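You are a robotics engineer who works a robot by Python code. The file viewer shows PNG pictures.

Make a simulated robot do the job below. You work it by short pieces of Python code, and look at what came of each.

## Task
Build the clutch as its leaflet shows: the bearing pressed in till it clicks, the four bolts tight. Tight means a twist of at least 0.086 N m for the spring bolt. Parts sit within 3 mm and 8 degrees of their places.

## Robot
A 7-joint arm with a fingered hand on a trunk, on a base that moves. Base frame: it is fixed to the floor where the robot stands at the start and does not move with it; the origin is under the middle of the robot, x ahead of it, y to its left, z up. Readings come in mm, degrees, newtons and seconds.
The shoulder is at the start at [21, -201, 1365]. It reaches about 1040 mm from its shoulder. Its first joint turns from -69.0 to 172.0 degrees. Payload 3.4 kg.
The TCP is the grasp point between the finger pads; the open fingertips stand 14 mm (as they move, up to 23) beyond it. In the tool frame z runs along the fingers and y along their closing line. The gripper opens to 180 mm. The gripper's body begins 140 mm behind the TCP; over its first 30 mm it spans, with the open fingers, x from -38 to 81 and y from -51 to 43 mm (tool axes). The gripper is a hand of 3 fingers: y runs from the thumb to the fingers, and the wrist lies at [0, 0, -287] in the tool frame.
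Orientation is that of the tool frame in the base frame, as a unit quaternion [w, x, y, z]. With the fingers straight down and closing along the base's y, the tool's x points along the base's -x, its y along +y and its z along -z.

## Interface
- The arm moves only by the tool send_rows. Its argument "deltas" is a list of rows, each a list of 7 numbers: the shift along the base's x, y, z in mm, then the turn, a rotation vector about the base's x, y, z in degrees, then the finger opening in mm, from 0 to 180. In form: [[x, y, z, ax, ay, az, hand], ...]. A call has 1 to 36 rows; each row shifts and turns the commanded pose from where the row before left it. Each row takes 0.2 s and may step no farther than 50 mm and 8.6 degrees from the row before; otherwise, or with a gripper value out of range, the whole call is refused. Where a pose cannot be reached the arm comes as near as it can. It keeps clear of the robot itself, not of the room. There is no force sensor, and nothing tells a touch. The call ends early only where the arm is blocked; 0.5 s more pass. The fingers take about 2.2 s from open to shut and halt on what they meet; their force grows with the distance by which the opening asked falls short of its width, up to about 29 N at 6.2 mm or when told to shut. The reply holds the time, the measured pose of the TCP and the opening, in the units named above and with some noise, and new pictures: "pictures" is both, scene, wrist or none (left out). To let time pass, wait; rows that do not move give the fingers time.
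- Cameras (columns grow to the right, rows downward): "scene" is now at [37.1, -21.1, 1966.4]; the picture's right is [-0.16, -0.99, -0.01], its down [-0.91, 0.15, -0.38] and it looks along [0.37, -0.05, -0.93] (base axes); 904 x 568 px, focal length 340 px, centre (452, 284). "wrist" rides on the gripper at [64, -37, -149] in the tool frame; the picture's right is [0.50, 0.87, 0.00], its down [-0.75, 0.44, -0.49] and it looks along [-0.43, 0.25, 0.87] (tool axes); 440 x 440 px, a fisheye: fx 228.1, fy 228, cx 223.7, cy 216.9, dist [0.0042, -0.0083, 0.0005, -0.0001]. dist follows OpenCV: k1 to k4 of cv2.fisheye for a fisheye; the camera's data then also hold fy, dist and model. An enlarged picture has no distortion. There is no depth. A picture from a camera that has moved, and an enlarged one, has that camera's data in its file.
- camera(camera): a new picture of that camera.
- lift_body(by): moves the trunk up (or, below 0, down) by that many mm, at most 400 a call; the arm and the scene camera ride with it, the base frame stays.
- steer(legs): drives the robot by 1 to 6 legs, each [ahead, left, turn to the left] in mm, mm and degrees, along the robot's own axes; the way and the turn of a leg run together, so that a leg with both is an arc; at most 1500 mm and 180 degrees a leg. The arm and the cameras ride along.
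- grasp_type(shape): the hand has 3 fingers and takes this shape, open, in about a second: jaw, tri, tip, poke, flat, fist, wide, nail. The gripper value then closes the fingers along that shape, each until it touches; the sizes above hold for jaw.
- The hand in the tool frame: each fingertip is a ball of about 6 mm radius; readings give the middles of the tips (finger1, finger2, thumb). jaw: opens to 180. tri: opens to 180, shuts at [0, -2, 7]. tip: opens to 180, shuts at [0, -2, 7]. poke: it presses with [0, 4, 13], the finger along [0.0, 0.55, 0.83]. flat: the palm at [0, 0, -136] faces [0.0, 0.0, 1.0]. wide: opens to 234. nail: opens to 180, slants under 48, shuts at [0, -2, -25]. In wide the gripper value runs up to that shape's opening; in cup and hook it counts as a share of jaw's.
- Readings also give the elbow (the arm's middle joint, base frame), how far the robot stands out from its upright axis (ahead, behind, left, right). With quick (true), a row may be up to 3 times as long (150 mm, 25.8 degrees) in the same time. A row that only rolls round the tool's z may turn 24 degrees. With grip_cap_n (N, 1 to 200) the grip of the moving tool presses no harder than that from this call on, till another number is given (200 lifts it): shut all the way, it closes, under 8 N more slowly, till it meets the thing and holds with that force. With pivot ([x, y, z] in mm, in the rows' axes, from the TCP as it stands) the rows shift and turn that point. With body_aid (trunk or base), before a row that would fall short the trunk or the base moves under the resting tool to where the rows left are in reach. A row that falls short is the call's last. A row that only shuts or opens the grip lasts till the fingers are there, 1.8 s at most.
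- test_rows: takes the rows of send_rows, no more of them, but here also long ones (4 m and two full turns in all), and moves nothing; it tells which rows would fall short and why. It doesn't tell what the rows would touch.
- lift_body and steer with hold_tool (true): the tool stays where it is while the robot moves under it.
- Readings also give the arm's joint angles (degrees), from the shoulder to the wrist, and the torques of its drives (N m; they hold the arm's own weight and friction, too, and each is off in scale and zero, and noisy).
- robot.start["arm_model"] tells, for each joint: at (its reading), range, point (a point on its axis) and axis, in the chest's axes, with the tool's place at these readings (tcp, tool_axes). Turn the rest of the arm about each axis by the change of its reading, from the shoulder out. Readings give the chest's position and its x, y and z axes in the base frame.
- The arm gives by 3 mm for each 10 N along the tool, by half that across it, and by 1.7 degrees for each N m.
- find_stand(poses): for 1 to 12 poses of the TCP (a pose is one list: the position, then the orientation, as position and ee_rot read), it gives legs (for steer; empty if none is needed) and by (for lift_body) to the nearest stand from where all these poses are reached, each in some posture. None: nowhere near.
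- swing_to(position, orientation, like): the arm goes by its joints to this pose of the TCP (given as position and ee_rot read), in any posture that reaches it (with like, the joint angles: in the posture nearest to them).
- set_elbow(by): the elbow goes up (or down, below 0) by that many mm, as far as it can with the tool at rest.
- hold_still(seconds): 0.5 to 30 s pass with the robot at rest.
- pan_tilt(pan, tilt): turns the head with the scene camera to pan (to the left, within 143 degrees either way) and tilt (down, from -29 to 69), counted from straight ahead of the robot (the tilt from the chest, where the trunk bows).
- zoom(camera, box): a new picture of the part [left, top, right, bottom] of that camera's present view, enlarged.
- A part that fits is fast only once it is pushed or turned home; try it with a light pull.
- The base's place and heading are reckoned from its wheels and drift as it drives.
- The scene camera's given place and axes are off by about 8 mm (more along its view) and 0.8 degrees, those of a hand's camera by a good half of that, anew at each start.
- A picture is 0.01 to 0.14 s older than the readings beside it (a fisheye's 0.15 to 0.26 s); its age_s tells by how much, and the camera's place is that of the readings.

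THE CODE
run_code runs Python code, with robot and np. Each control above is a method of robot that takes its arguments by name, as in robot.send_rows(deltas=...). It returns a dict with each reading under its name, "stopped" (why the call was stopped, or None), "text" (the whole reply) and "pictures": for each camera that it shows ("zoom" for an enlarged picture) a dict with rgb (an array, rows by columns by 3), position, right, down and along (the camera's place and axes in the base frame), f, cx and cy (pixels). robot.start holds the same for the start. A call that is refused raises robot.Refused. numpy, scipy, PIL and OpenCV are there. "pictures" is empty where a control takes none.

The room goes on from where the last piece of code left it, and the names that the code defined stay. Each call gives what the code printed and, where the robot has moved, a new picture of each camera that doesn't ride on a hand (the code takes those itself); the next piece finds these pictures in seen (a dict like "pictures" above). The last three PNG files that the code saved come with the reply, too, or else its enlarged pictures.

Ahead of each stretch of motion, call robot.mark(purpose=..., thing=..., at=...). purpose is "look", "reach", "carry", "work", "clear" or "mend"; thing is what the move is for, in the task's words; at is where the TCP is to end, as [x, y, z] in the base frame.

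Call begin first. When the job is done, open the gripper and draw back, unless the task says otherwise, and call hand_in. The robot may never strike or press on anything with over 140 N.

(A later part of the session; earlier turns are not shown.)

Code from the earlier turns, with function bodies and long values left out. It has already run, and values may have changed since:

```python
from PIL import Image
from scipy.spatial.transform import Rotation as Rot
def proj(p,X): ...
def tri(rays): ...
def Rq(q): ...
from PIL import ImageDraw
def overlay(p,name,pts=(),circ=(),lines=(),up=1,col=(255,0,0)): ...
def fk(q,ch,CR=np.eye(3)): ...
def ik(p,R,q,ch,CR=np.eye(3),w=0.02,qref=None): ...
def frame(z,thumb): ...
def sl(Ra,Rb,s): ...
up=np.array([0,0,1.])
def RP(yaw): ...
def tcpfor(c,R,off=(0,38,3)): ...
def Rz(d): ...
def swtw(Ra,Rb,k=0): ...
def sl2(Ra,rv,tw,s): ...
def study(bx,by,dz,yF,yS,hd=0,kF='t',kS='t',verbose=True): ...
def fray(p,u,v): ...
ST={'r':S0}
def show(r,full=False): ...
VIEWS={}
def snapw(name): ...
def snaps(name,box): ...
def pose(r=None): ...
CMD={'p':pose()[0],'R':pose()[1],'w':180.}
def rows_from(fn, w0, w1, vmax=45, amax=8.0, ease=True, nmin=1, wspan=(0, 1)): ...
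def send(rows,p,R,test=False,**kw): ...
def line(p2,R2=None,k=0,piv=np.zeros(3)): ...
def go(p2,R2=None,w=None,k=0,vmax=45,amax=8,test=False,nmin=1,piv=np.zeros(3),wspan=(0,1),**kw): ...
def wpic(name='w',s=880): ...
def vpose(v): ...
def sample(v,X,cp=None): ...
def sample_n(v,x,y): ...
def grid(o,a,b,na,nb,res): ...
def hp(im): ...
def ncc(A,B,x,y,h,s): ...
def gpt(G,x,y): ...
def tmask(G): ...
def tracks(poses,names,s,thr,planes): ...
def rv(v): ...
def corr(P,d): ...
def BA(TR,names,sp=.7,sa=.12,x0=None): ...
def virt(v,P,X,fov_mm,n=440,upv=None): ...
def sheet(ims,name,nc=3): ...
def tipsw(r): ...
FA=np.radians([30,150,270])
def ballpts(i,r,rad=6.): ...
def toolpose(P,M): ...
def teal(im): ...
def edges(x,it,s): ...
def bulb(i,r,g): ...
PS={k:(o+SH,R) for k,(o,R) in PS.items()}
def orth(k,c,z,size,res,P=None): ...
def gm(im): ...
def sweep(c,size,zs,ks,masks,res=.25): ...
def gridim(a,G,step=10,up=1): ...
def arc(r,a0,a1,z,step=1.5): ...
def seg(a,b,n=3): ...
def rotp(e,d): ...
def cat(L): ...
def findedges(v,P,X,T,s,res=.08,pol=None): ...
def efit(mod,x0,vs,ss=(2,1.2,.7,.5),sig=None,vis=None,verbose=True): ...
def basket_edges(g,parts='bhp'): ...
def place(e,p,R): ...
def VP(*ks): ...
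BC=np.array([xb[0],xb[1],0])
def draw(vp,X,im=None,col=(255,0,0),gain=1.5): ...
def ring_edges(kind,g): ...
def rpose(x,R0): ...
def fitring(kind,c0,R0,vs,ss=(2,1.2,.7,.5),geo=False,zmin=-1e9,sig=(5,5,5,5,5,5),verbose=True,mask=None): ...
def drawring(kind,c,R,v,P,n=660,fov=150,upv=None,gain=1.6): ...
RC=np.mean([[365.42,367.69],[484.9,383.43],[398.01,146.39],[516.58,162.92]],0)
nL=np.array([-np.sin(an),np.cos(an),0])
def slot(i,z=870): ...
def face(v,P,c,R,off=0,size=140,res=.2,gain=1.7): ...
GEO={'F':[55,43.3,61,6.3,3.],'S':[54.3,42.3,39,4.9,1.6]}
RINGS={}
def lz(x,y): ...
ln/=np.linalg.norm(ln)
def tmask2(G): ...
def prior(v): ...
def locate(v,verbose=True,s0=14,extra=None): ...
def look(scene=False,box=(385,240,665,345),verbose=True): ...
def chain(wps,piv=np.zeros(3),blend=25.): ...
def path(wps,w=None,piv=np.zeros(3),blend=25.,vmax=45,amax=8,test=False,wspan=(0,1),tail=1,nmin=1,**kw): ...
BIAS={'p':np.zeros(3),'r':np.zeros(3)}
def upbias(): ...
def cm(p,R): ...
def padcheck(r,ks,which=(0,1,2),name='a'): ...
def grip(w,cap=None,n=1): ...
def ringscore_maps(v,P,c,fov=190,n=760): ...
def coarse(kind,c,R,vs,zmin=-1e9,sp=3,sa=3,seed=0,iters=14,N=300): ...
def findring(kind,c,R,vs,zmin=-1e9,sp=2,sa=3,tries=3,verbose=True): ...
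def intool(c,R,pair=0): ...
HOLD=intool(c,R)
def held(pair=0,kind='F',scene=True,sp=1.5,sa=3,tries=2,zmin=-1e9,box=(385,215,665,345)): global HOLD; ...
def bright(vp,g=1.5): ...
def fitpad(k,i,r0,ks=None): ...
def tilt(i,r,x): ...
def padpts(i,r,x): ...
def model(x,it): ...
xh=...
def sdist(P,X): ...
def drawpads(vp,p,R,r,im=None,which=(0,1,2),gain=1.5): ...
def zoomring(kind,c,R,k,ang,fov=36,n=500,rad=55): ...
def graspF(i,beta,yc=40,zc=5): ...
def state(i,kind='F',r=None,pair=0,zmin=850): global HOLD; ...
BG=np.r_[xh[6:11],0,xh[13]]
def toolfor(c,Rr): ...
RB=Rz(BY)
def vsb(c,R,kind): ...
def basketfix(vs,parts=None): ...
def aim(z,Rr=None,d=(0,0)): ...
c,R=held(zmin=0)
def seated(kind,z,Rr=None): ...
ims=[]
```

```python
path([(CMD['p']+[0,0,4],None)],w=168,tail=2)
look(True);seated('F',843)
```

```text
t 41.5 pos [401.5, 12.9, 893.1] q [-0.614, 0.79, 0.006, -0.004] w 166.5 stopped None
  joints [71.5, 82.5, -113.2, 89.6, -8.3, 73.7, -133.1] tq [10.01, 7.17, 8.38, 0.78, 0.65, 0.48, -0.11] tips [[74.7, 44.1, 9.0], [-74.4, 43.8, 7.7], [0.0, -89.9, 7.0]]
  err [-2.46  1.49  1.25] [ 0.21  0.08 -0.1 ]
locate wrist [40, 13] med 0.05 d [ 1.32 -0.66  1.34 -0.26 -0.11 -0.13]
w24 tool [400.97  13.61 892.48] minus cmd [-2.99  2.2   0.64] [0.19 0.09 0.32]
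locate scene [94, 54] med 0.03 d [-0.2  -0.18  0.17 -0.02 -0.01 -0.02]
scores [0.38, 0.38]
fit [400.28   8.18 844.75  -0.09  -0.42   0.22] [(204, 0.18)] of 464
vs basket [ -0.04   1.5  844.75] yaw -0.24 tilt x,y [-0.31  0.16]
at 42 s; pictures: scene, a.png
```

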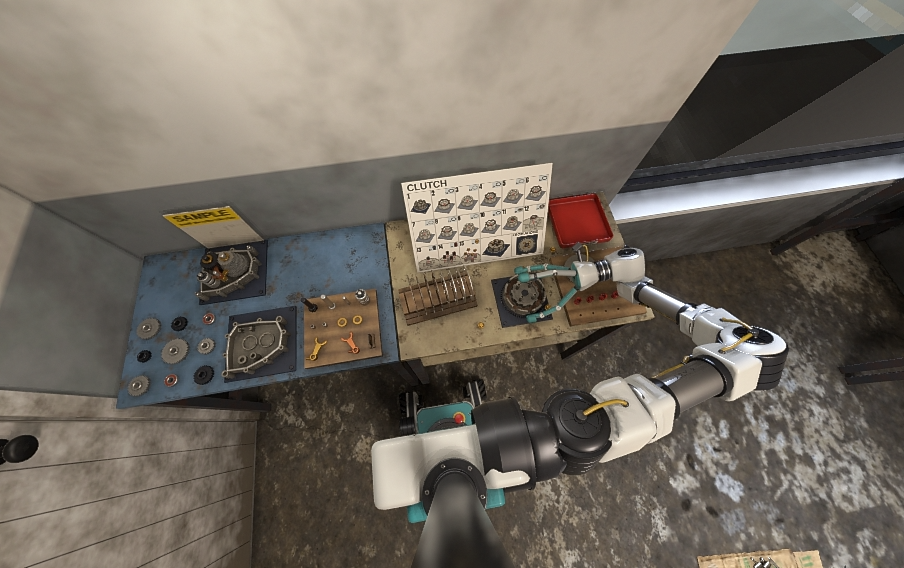

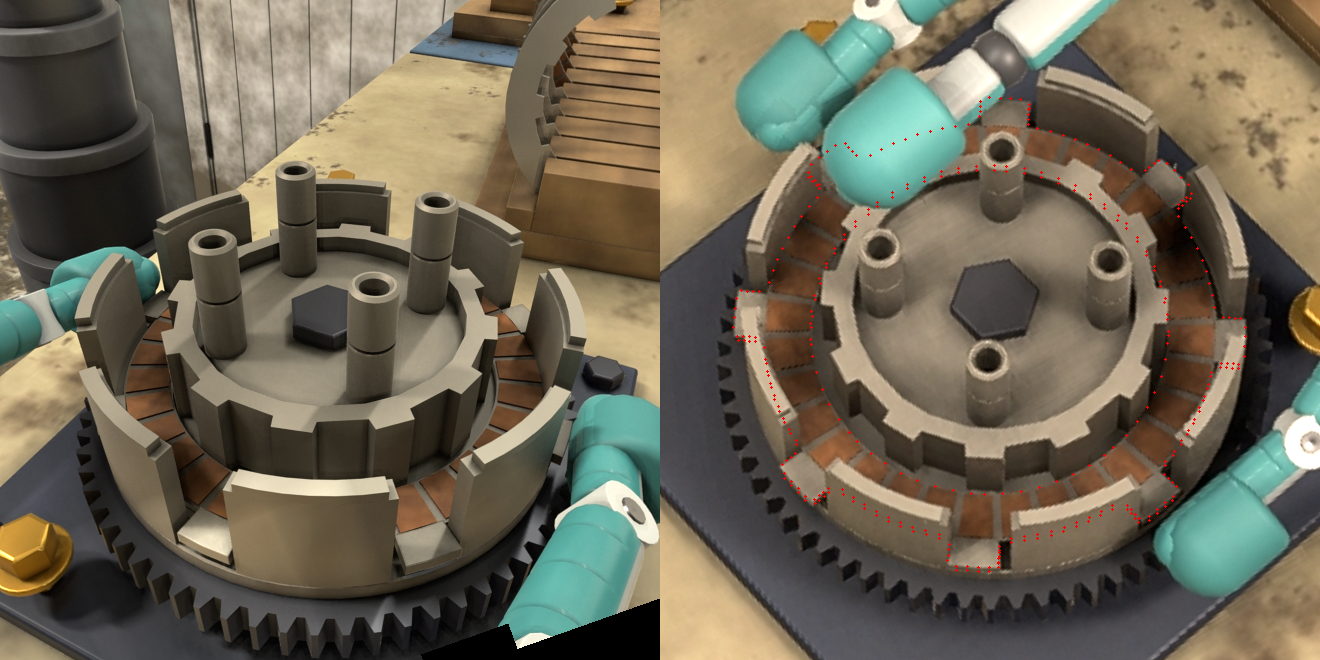

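```python
LEFT=set(range(1,9))
def hand_spheres(w):
    r=w/2+6;S=[]
    for i in range(3):
        u=np.array([np.cos(FA[i]),np.sin(FA[i]),0]);t=np.tan(np.radians(np.clip((86-r)*.9,0,25)))
        S.append([*(u*r+[0,0,7]),6.3])
        for z in(-2,-9): S.append([*(u*(r+5.6+(7-z)*t)+[0,0,z]),11.5])
        kn=u*(max(r*.55+50,45))+[0,0,-62];a=u*(r+32*t)+[0,0,-24];b=u*35+[0,0,-140]
        for s in np.linspace(0,1,4): S.append([*(a+(kn-a)*s),9]);S.append([*(kn+(b-kn)*s),10])
    S+=[[0,0,-160,50],[0,0,-200,45],[0,0,-245,48],[0,0,-287,62],[62,-37,-152,24]]
    return np.array(S,float)
def dbox(X,c,h,R=np.eye(3)):
    q=np.abs((X-c)@R)-h;return np.linalg.norm(np.maximum(q,0),axis=1)+np.minimum(q.max(1),0)
def dcyl(X,c,r,z0,z1):
    a=np.hypot(X[:,0]-c[0],X[:,1]-c[1])-r;b=np.maximum(z0-X[:,2],X[:,2]-z1);return np.hypot(np.maximum(a,0),np.maximum(b,0))+np.minimum(np.maximum(a,b),0)
def env(X,skip=()):
    D={'table':dbox(X,np.array([500,300,700]),np.array([220,700,100])),'rack':dbox(X,np.r_[RC,821],np.array([37,112,22]),Rz(8)),'rackbase':dbox(X,np.r_[RC,810],np.array([60,112,10]),Rz(8)),
       'basket':dcyl(X,BC,61,800,867.3),'gear':dcyl(X,BC,71,800,832),'posts':dcyl(X,BC,32,800,887),'board':dbox(X,np.array([405,-240,815]),np.array([120,125,28])),
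       'leaflet':np.where(X[:,2]<1130,(np.array([546,0,805])-X)@(ln*np.sign(ln[0])),99),'wall':700-X[:,0],'drum':dcyl(X,(460,500),22,800,905),'blueboard':dbox(X,np.array([395,600,810]),np.array([110,140,14])),'clip':dcyl(X,(335,485),28,800,855),'shafts':dbox(X,np.array([465,610,860]),np.array([20,80,70]))}
    for j,b_ in enumerate(((345,150),(502,-17),(555,-128),(348,-65))): D['bolt%d'%j]=dcyl(X,b_,12,800,828)
    for i in LEFT:
        c,R=RINGS[i];Y=(X-c)@R;a=np.hypot(Y[:,0],Y[:,1])-(62 if i<5 else 54.2);D['plate%d'%i]=np.hypot(np.maximum(a,0),np.maximum(abs(Y[:,2])-1.5,0))
    return {k:v for k,v in D.items() if k not in skip}
def clearance(wps,w=None,piv=np.zeros(3),blend=25.,ring=None,skip=(),wspan=(0,1)):
    fn=chain(wps,piv,blend);w=CMD['w'] if w is None else w;best={}
    for s in np.linspace(0,1,61):
        p,R=fn(s);p=p+BIAS['p'];S=hand_spheres(CMD['w']+(w-CMD['w'])*np.clip((s-wspan[0])/(wspan[1]-wspan[0]),0,1))
        if ring is not None:
            Y=arc(ring[2],0,350,0,10)[0]@ring[1].T+ring[0];S=np.vstack([S,np.c_[Y,np.full(len(Y),1.5)]])
        for k,d in env(p+S[:,:3]@R.T,skip).items():
            d=d-S[:,3];j=d.argmin()
            if k not in best or d[j]<best[k][0]: best[k]=(round(float(d[j]),1),round(float(s),2),int(j))
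    print('clearance',sorted([(v,k) for k,v in best.items() if v[0]<25])[:8])
def graspS(i,beta=12,yc=34.2,zc=6.5):
    c,Rr=RINGS[i];Rr=Rr@Rz(-30);b=np.radians(beta);n=-Rr[:,2]
    G=frame(Rr[:,1]*np.cos(b)-n*np.sin(b),n);return c-G@[0,yc,zc],G,Rr[:,1]
gp,gR,ay=graspS(8);print(gp,gR[:,2],ay)
BIAS['p']=np.array([-3.5,2.2,.8]);BIAS['r']=np.array([.1,.1,.3])
def twk(Ra,Rb,sign):
    tw=swtw(Ra,Rb)[1];return 0 if np.sign(tw)==sign or abs(tw)<60 else sign
R_0=CMD['R'];p_0=CMD['p'].copy();pg,Rg=cm(gp-ay*28,gR);k=twk(R_0,Rg,1);r_,tw=swtw(R_0,Rg,k);print(tw)
wps=[(p_0+[0,0,55],None),(np.array([415,50,1025]),sl2(R_0,r_,tw,.45)),(pg-ay*75,sl2(R_0,r_,tw,.97)),(pg,Rg)]
clearance(wps,143,blend=40,wspan=(.2,.6));path(wps,143,blend=40,test=True)
```

```text
[459.69 135.03 866.58] [ 0.09  0.22 -0.97] [ 0.13  0.02 -0.99]
168.4321646000728
clearance [((7.3, 0.0, 12), 'gear'), ((10.2, 0.0, 12), 'basket'), ((11.4, 0.0, 2), 'bolt1'), ((12.5, 1.0, 0), 'plate8'), ((16.5, 0.27, 1), 'posts'), ((19.3, 1.0, 0), 'plate7')]
26 every row is in reach
fingertips at the last pose, as now bent (base frame): [[377.0, 168.0, 885.0], [524.0, 188.0, 904.0], [472.0, 48.0, 869.0]]
at 42 s; pictures: scene
```

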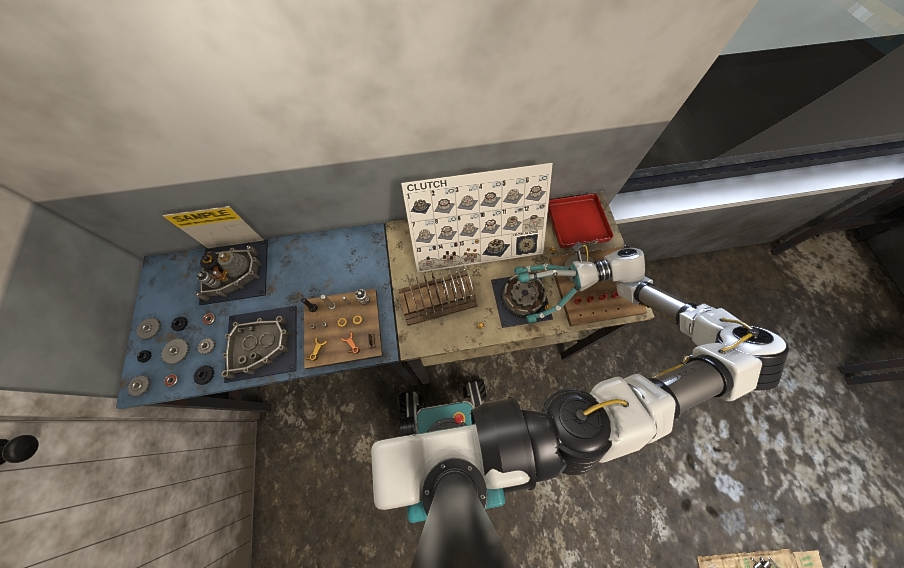

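```python
robot.mark(purpose='reach',thing='steel plate',at=list(gp))
path(wps,143,blend=40,wspan=(.2,.6))
state(8,'S');upbias()
```

```text
t 47.2 pos [457.1, 132.3, 895.3] q [0.056, -0.075, 0.99, 0.106] w 142.2 stopped None
  joints [97.1, 62.0, -100.7, 115.7, -88.7, 69.3, 134.5] tq [16.5, -0.91, 9.85, 1.26, 0.79, -0.32, -0.01] tips [[67.0, 39.4, 7.0], [-68.2, 38.7, 6.9], [0.1, -78.5, 6.9]]
  err [-2.57 -0.04  1.75] [-0.17  0.06  0.22]
locate wrist [25, 71] med 0.04 d [ 0.88  1.63 -0.95  0.15  0.39 -0.27]
w25 tool [455.3  135.08 895.62] minus cmd [-4.37  2.74  2.07] [-0.13  0.06  0.61]
locate scene [127, 27] med 0.03 d [ 0.11  0.01  0.08 -0.01 -0.03 -0.01]
moved [-0.01  0.11  1.44] [ 0.17  0.01 -0.15]
ring in grasp frame [-0.77 28.96 35.38] x axis [-0.87 -0.11  0.49] normal [-0.01  0.98  0.2 ] beta 11.7
r [77.73 78.42 78.5 ] gaps [15.6, 15.0, 108.5] ball [14.2, 13.5, 108.3]
at 47 s; pictures: scene, a.png
```

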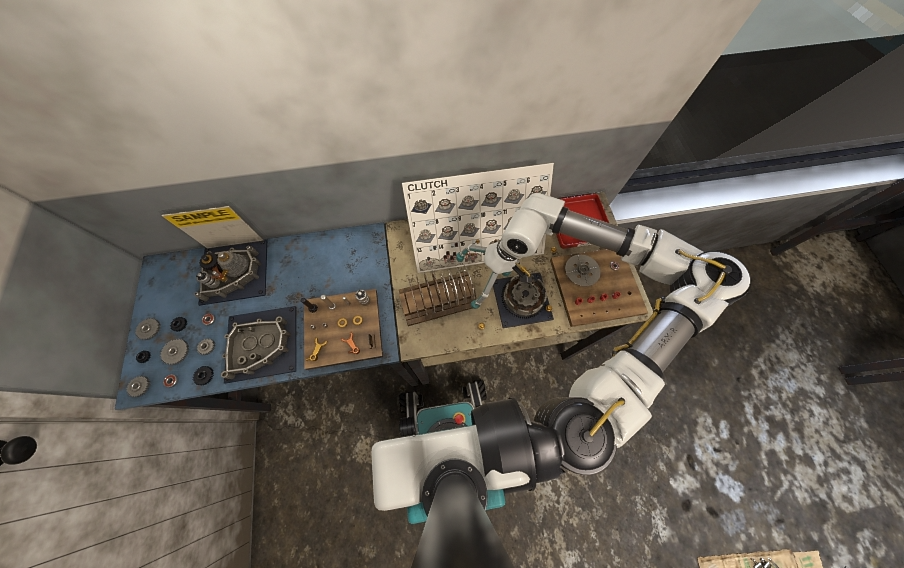

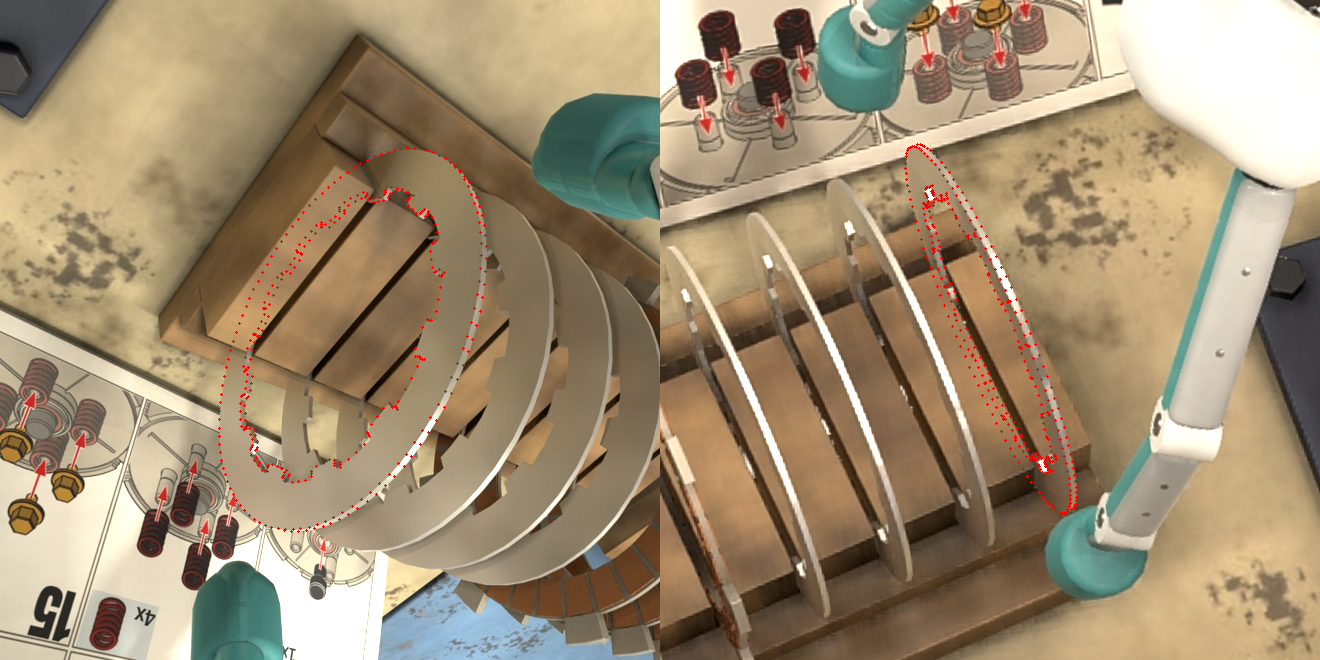

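```python
cA,RA=ST['p']+ST['R']@HOLD[0],ST['R']@HOLD[1]
cB,RB_=fitring('S',*RINGS[8],VP(ST['k'],ST['ks']),ss=(.7,.5,.4),zmin=850);print(RINGS[8][1].T@(cB-RINGS[8][0]))
def zoomring(kind,c,R,k,ang,fov=30,n=450,rad=50):
    X=c+R@Rz(ang)@[rad,0,0];v,P=VP(k)[0];E=ring_edges(kind,GEO[kind]);Y=E[0]@R.T+c;d=P[0]-Y;d/=np.linalg.norm(d,axis=1)[:,None]
    m=((d@R[:,2])*E[3]>0)|(((E[2]@R.T)*d).sum(1)>0);vp=virt(v,P,X,fov,n,up);im=bright(vp,1.6);d=ImageDraw.Draw(im)
    for u,v_ in proj(vp,Y[m]): d.ellipse([u-1.6,v_-1.6,u+1.6,v_+1.6],fill=(255,0,0))
    return im
sheet([zoomring('S',c,R,k,a) for c,R in((cA,RA),RINGS[8]) for k,a in((ST['k'],-110),(ST['k'],-50),(ST['ks'],-130))],'a',3)
```

```text
fit [454.68 169.17 867.27   0.22  -0.02  -0.4 ] [(143, 0.11), (124, 0.16)] of 528
[-0.11  0.1  -0.3 ]
at 47 s; pictures: a.png
```

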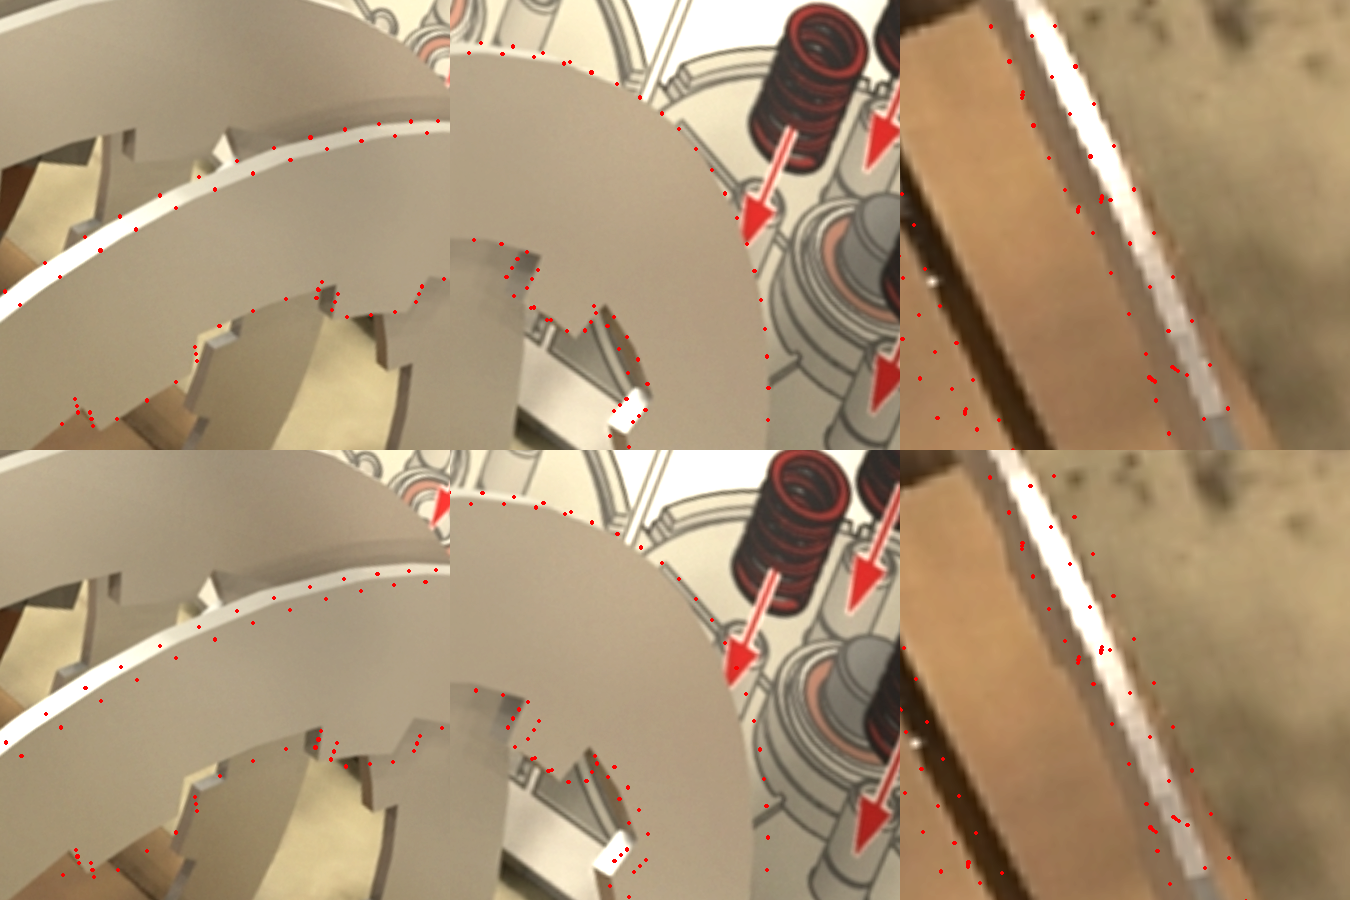

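```python
c,R,g=fitring('S',cA,RA,VP('w1','w2','w3','w25'),ss=(.6,.5,.4),geo=True,zmin=850,sig=(1,1,1,1,1,1));GEO['S']=list(g)
for i in range(1,9):
    kind='F' if i<5 else 'S';vs=VP('w4','s2','w18','w15') if i<5 else VP('w3','w4','s2','w25')
    c,R=findring(kind,*RINGS[i],vs,865,1,.7,2,verbose=False)
    print(i,RINGS[i][1].T@(c-RINGS[i][0]),np.degrees(Rot.from_matrix(RINGS[i][1].T@R).as_rotvec()),'along rack',round(float((c[:2]-RC)@nL[:2]),2))
    RINGS[i]=(c,R)
sheet([zoomring('S',*RINGS[i],k,a) for i in(8,5) for k,a in(('w25',-110),('w3',-50),('s2',-130))],'a',3)
```

```text
fit [454.71 170.88 867.02  -0.26   0.05  -0.06  54.3   42.2   39.08   4.54   1.23] [(120, 0.13), (131, 0.16), (115, 0.14), (234, 0.13)] of 528
1 [-0.21  0.35  0.17] [ 0.22  0.02 -0.09] along rack 72.13
2 [-0.49  1.11  0.24] [-0.   -0.12  0.38] along rack 48.01
3 [-0.33  1.02  0.05] [-0.22 -0.05 -0.21] along rack 23.75
4 [-0.47  1.18  0.01] [-0.19 -0.08  0.61] along rack -0.23
5 [-0.31  0.    0.09] [-0.15 -0.02 -0.15] along rack -24.28
6 [-0.05  0.23  0.15] [-0.08 -0.02  0.15] along rack -48.29
7 [0.18 0.45 0.2 ] [ 0.1  -0.1  -0.03] along rack -72.31
8 [0.18 0.46 0.13] [ 0.15 -0.12 -0.12] along rack -96.45
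at 47 s; pictures: a.png
```

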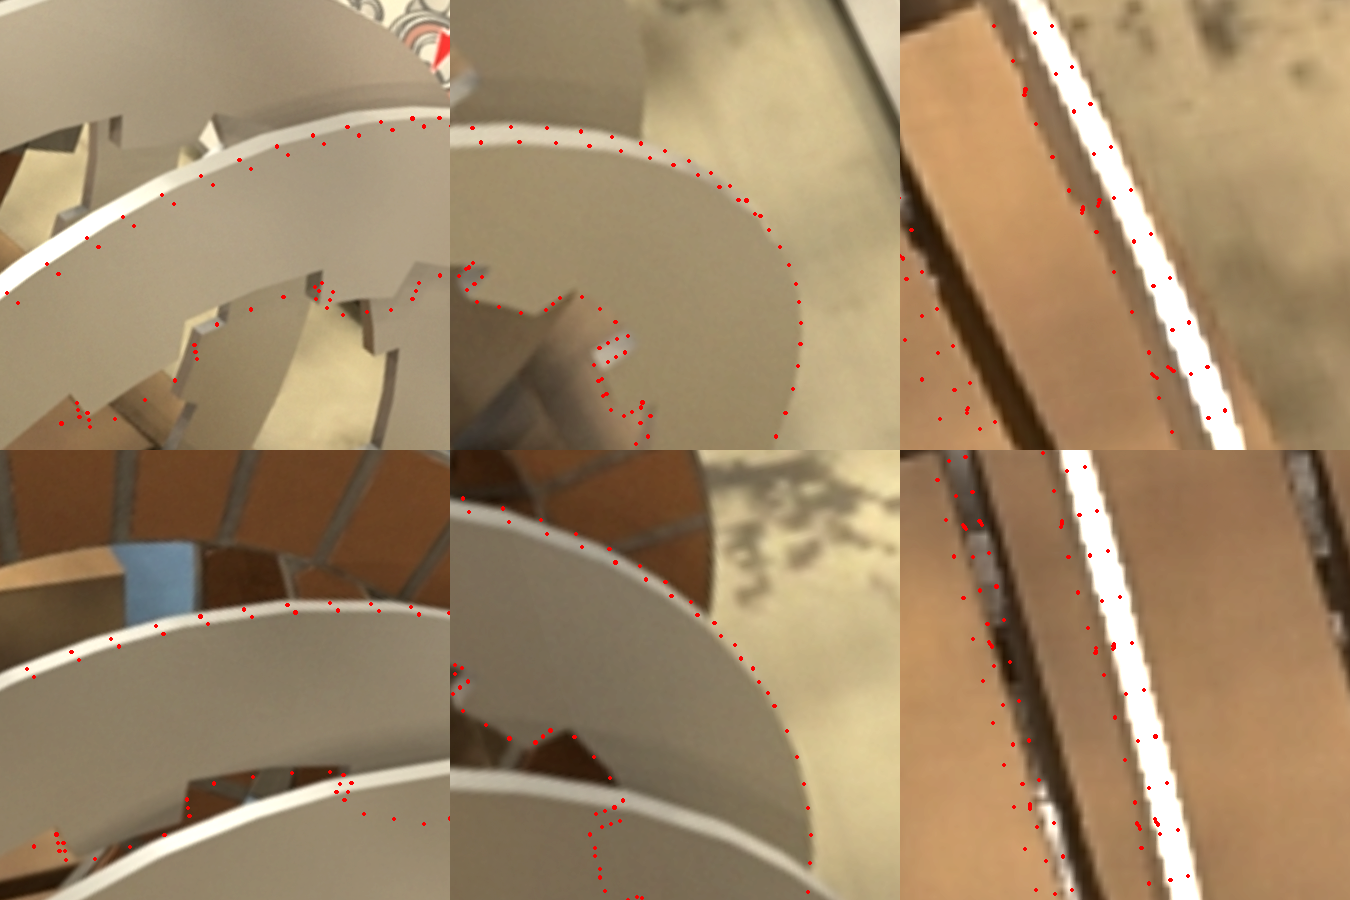

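```python
GEO['S']=[54.2,42.25,39.1,4.55,1.6]
c,R,g=fitring('S',*RINGS[8],VP('w1','w2','w3','w4','s2'),ss=(.6,.5,.4),geo=True,zmin=850,sig=(1,1,1,1,1,1))
GEO['S']=list(g[:4])+[1.6]
RINGS[8]=fitring('S',cA,RA,VP('w25','s25'),ss=(.5,.4),zmin=850)
gp,gR,ay=graspS(8)
path([cm(gp,gR)],vmax=15)
state(8,'S')
```

```text
fit [454.82 169.5  867.31  -0.14   0.08  -0.06  54.04  42.26  39.2    4.4    1.76] [(191, 0.09), (178, 0.1), (191, 0.06), (203, 0.09), (217, 0.09)] of 528
fit [454.54 170.91 867.2    0.01   0.02  -0.02] [(230, 0.05), (211, 0.1)] of 528
t 48.3 pos [461.7, 134.9, 863.4] q [0.057, -0.07, 0.99, 0.11] w 142.2 stopped None
  joints [93.9, 61.4, -101.5, 114.3, -91.1, 66.1, 134.4] tq [16.79, -0.4, 9.7, 1.21, 0.79, -0.34, 0.0] tips [[67.0, 39.4, 7.0], [-68.2, 38.7, 6.9], [0.1, -78.5, 6.9]]
  err [-2.07  1.19 -0.9 ] [-0.08  0.16  0.08]
locate wrist [20, 54] med 0.04 d [ 1.97  1.05 -0.47  0.01  0.46 -0.23]
w26 tool [459.12 136.54 866.43] minus cmd [-4.65  2.83  2.14] [0.04 0.21 0.51]
locate scene [118, 28] med 0.03 d [ 0.11  0.02  0.1  -0.01 -0.02 -0.02]
moved [ 0.03 -0.02 -0.02] [-0.02  0.02  0.01]
ring in grasp frame [-0.21 34.03  6.66] x axis [-0.87 -0.1   0.49] normal [0.   0.98 0.21] beta 12.2
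r [77.73 78.42 78.5 ] gaps [8.5, 8.7, 103.1] ball [7.8, 8.0, 103.5]
at 48 s; pictures: scene, a.png
```

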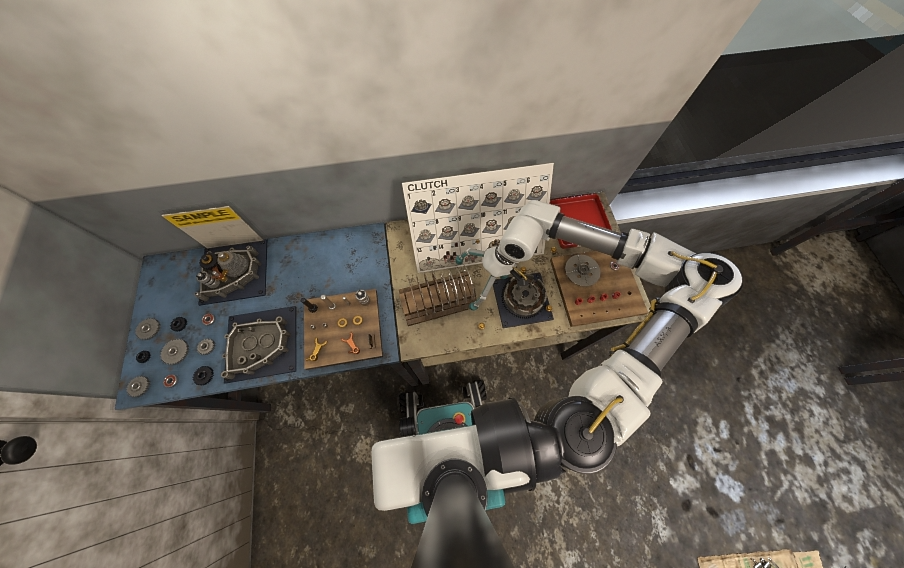

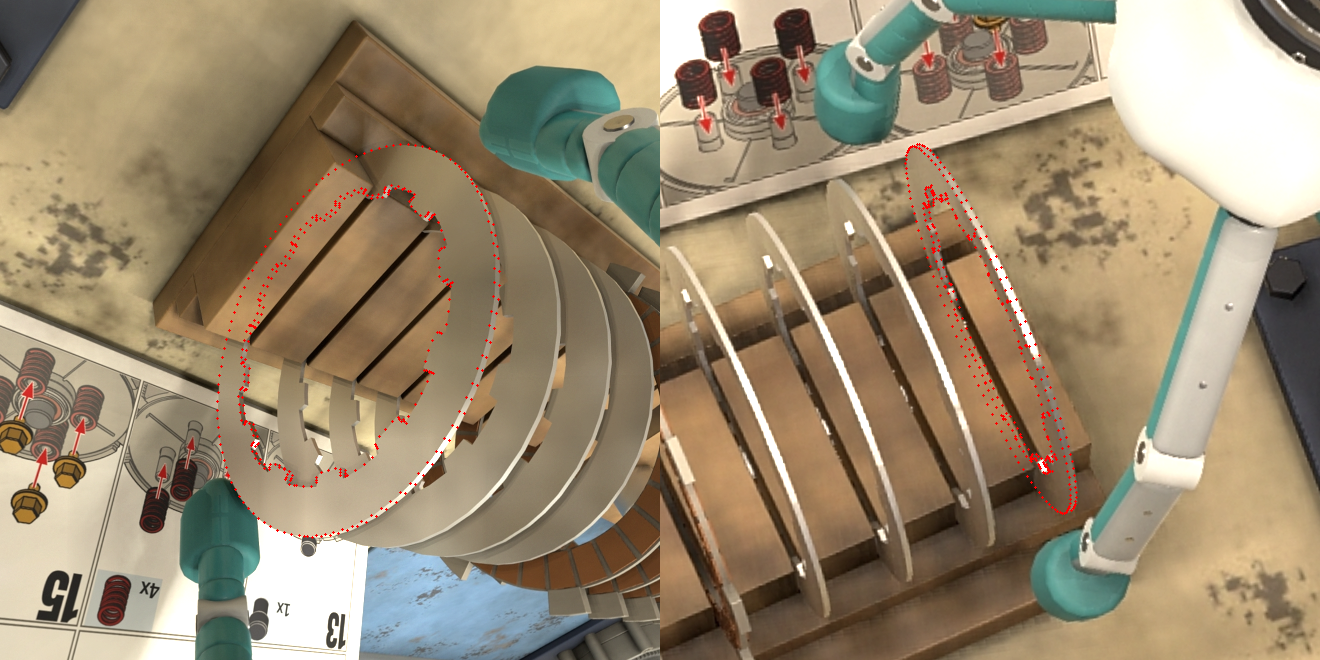

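```python
grip(116,15,2)
state(8,'S')
```

```text
t 49.8 pos [461.7, 134.7, 863.2] q [0.057, -0.07, 0.99, 0.11] w 116.3 stopped None
  joints [93.9, 61.4, -101.5, 114.3, -91.1, 66.0, 134.4] tq [17.1, -0.56, 10.02, 1.24, 0.92, -0.27, -0.05] tips [[57.6, 33.2, 7.3], [-55.6, 32.5, 7.3], [0.2, -63.9, 7.1]]
  err [-2.07  0.99 -1.1 ] [-0.08  0.16  0.08]
locate wrist [20, 53] med 0.05 d [ 1.73  0.33  0.99 -0.02  0.41 -0.26]
w27 tool [459.71 136.58 864.6 ] minus cmd [-4.06  2.87  0.3 ] [0.02 0.13 0.46]
locate scene [115, 27] med 0.03 d [ 0.11  0.03  0.07 -0.01 -0.03 -0.02]
moved [ 0.3   0.54 -3.92] [-6.66 -3.28 -1.44]
ring in grasp frame [ 0.19 30.53  4.58] x axis [-0.88 -0.04  0.48] normal [0.11 0.95 0.28] beta 16.3
r [66.48 64.4  63.9 ] gaps [2.9, -3.5, 84.4] ball [2.9, -2.5, 82.8]
at 50 s; pictures: scene, a.png
```

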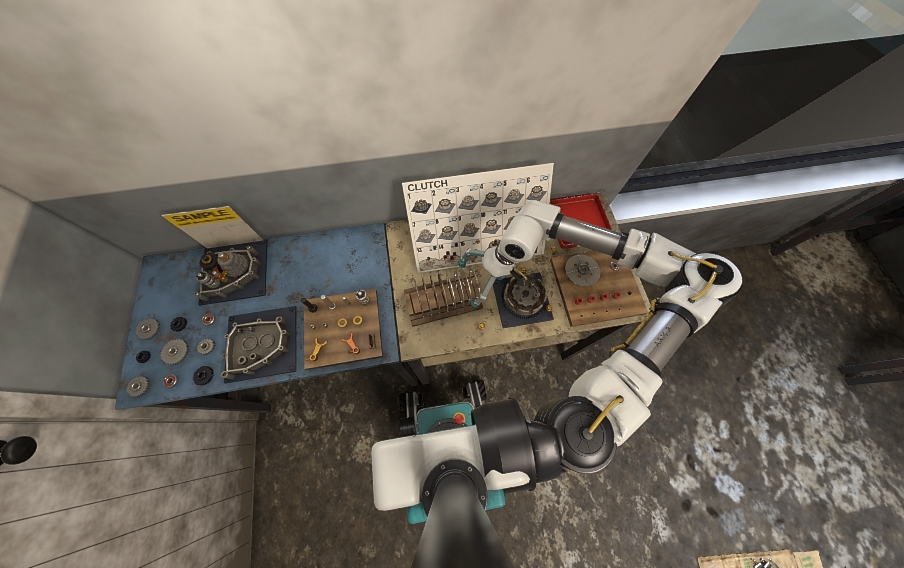

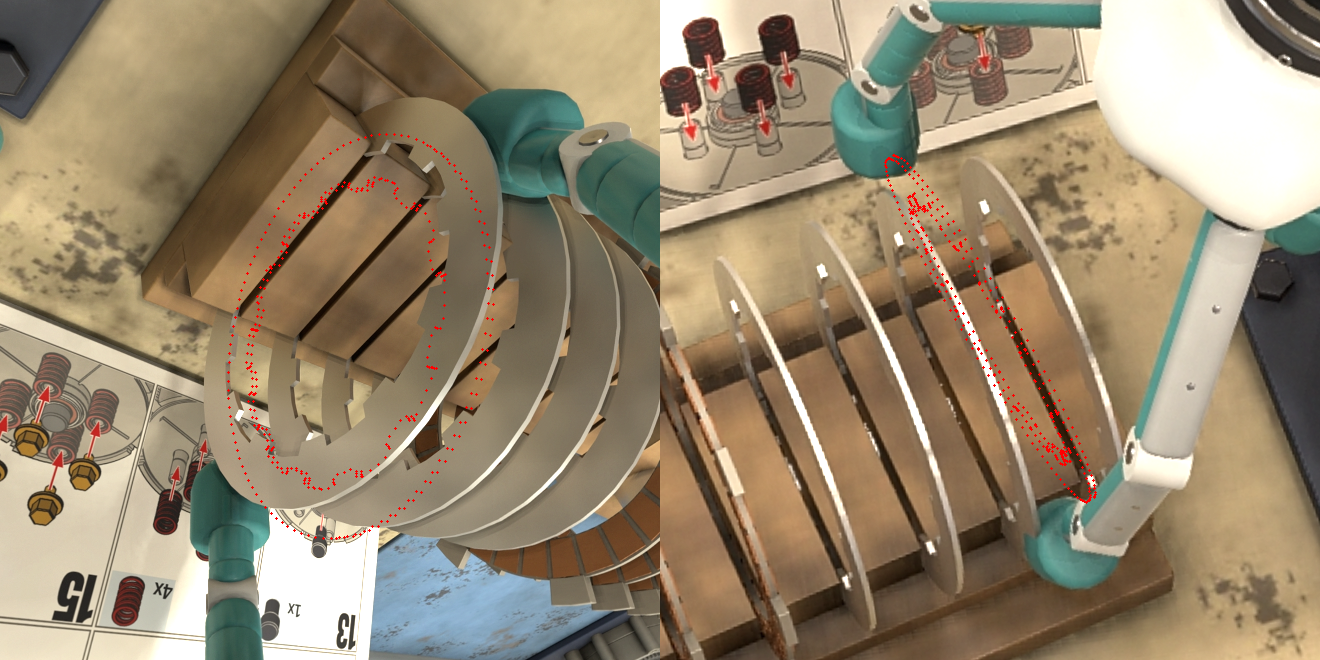

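```python
a=[sample(VIEWS[k],grid((560,420,843),(0,-1,0),(-1,0,0),1100,700,.3),PS[k])[0] for k in('s26','s27')]
Image.fromarray(np.clip(np.vstack(a)*1.4,0,255).astype(np.uint8)).save('b.png')
wpic('w')
c0,R0=RINGS[8]
rs=[coarse('S',c0-nL*d,R0@rv([0,a_,0]),VP('w27','s27'),850,3,3,0,iters=22) for d in(12,18) for a_ in(0,4)]
for r_ in rs: print(r_[0]-c0,np.degrees(Rot.from_matrix(r_[1]@R0.T).as_rotvec()),r_[2])
c,R,_=max(rs,key=lambda r:r[2]);c,R=fitring('S',c,R,VP('w27','s27'),ss=(.7,.5,.4),zmin=850);intool(c,R)
sheet([drawring('S',c,R,*VP('w27')[0],fov=180),drawring('S',c,R,*VP('s27')[0],fov=180,upv=up)],'a',2)
```

```text
[ -7.61 -16.23   0.05] [ 1.47  0.41 -1.2 ] 0.49395448889734217
[ -0.28 -12.1   -9.03] [-9.21 -2.29 -2.84] 0.2829751299289297
[ -6.91 -24.67   0.93] [-6.73 -0.93 -4.42] 0.3375063535842391
[ -6.94 -24.66   0.92] [-6.72 -0.9  -4.39] 0.3379072801969548
fit [446.88 154.56 867.33  -0.04  -0.03   0.01] [(205, 0.05), (158, 0.12)] of 528
ring in grasp frame [ 9.87 19.95  0.22] x axis [-0.86 -0.11  0.49] normal [-0.02  0.98  0.19] beta 10.8
at 50 s; pictures: b.png, w.png, a.png
```

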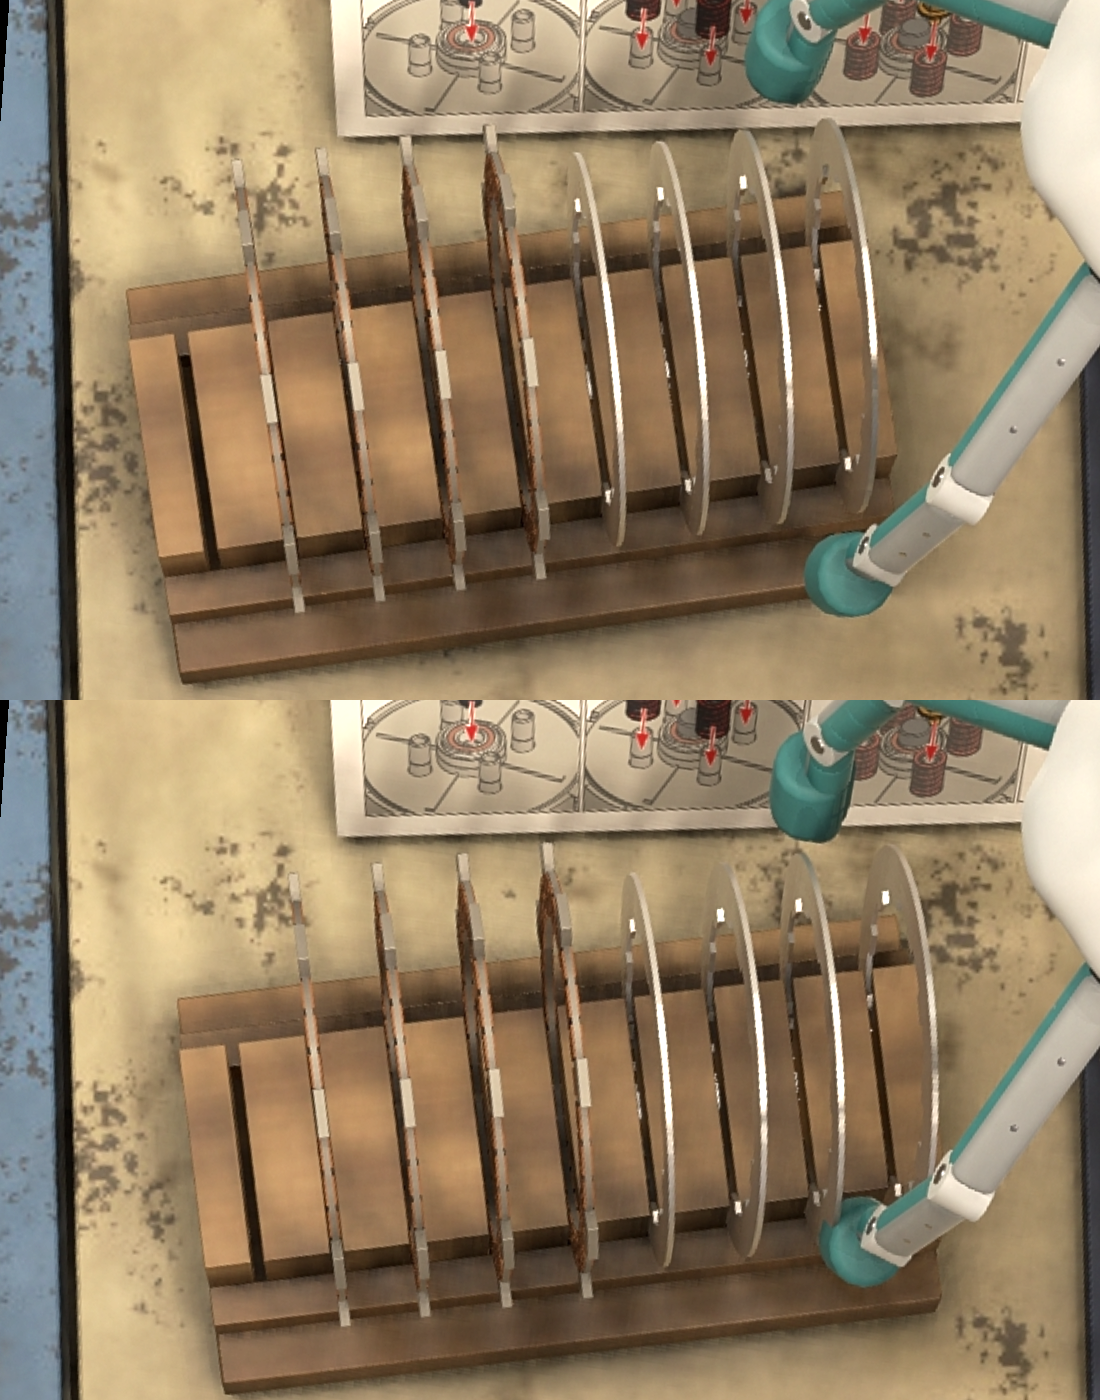

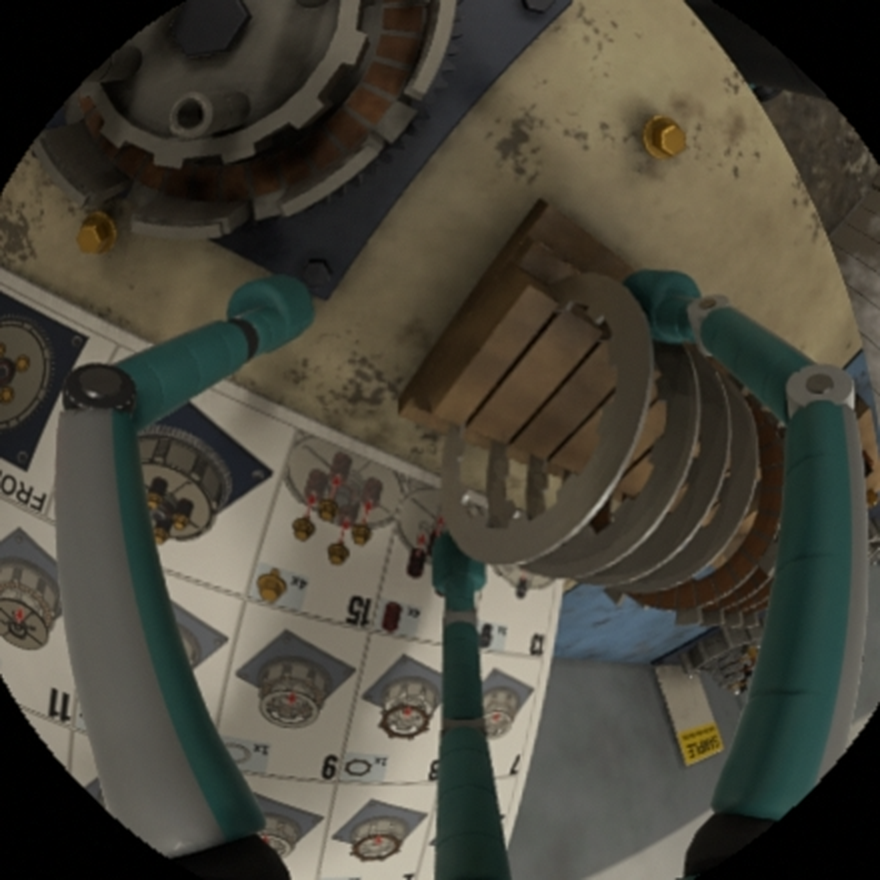

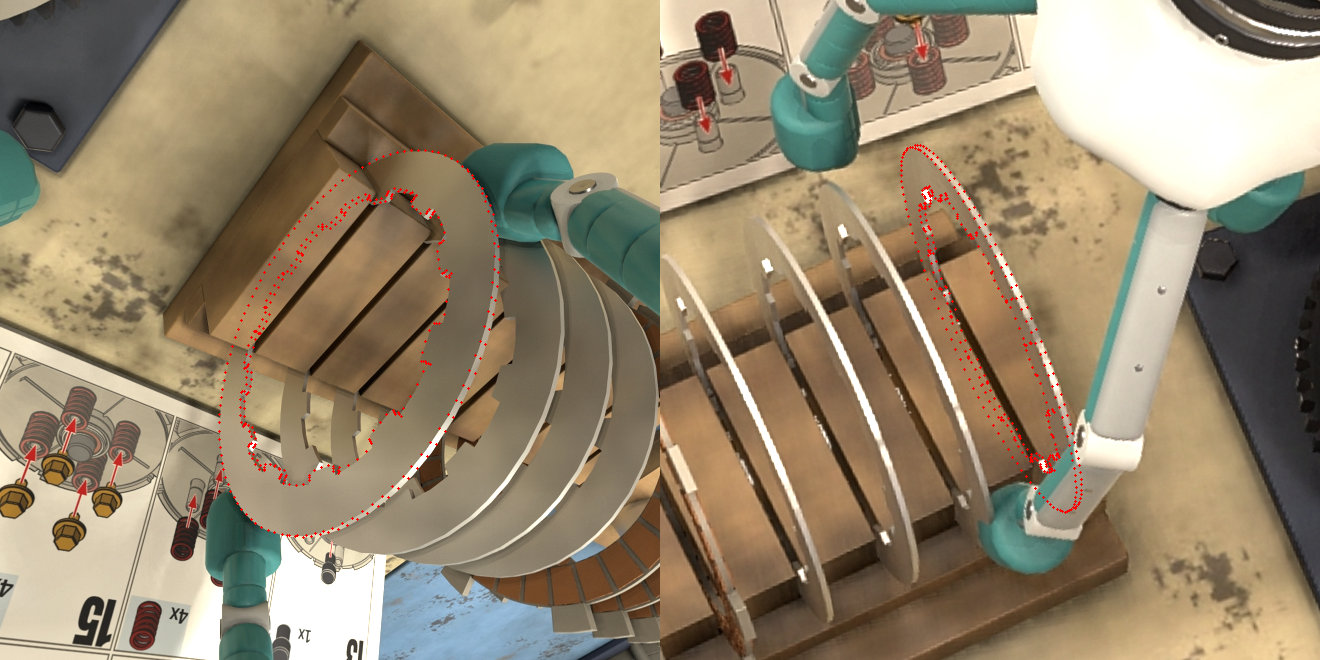

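```python
c8,R8=c,R
def rackmove(k1,k2):
    G=grid((520,400,843),(0,-1,0),(-1,0,0),950,560,.3);return [sample(VIEWS[k],G,PS[k])[0] for k in(k1,k2)]
dR=Rz(-1.2)
NEW={8:(c8,R8)}
for i in range(1,8):
    kind='F' if i<5 else 'S';c0=c8+dR@(RINGS[i][0]-RINGS[8][0]);R0=dR@RINGS[i][1]
    vs=VP('w27','s27') if i>4 else VP('s27')
    NEW[i]=findring(kind,c0,R0,vs,868,1.2 if i>4 else .7,1,2,verbose=False);print(i,NEW[i][0],R0.T@(NEW[i][0]-c0),np.degrees(Rot.from_matrix(R0.T@NEW[i][1]).as_rotvec()))
pads=[fitpad('w27',i,65,'s27') for i in range(2)];print(pads)
for j in(7,8):
    Y=np.vstack([arc(54.1,0,359.5,z,.5)[0] for z in(-.8,.8)]);Y=(Y@NEW[j][1].T+NEW[j][0]-ST['p'])@ST['R']
    for i in range(2):
        g=BG.copy();g[5]=pads[i][1];d=sdist(bulb(i,pads[i][0],g),Y);db=sdist(ballpts(i,pads[i][0],6.3),Y)
        print('plate',j,'finger',i,'bulb',d.min().round(1),Y[d.argmin()],'ball',db.min().round(1))
X=ST['p']+ST['R']@[60,35,0];X2=ST['p']+ST['R']@[-58,35,0]
sheet([bright(virt(*VP(k)[0],x,55,600,up),1.7) for k in('w27','s27') for x in(X,X2)],'a',2)
# did the rack move before the squeeze?
a,b_=rackmove('s2','s26');A,B=hp(a),hp(b_);print([ncc(A,B,x,y,25,8) for x,y in((85,205),(120,520),(800,130),(500,470))])
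```

```text
1 [428.38 322.87 872.34] [0.71 1.24 2.05] [-0.71 -0.18 -0.23]
2 [431.75 299.45 868.5 ] [0.16 4.31 2.51] [-1.83 -2.11 -0.57]
3 [431.59 275.5  873.8 ] [-0.71 -1.66  3.01] [-3.51 -0.53  0.14]
4 [436.77 250.47 869.87] [0.04 2.59 1.53] [-4.28  0.05 -0.02]
5 [438.8  223.49 867.9 ] [ 0.14 -0.44 -1.46] [-3.25  3.03 -0.12]
6 [441.69 196.99 867.59] [-0.25 -0.29 -4.1 ] [-2.35  3.35  0.41]
7 [444.04 173.48 868.5 ] [-1.21 -1.19 -3.69] [-5.23  4.06  0.93]
[array([72.04, 21.64,  2.68]), array([ 65.6 , -20.35,  -1.59])]
plate 7 finger 0 bulb -7.9 [63.96 40.97 -0.42] ball -3.5
plate 7 finger 1 bulb 6.7 [-43.99  37.05   5.99] ball 6.9
plate 8 finger 0 bulb 0.2 [ 62.69  23.97 -10.82] ball 8.9
plate 8 finger 1 bulb 13.4 [-44.2   19.28   2.12] ball 12.7
[(np.float64(80.31996989250183), np.float64(205.10149735957384), np.float32(0.5451175)), (np.float64(114.81248287856579), np.float64(519.9712104164064), np.float32(0.96092755)), (np.float64(795.6874943375587), np.float64(131.18666134774685), np.float32(0.9708212)), (np.float64(497.77673748135567), np.float64(470.01294321008027), np.float32(0.94326735))]
at 50 s; pictures: a.png
```

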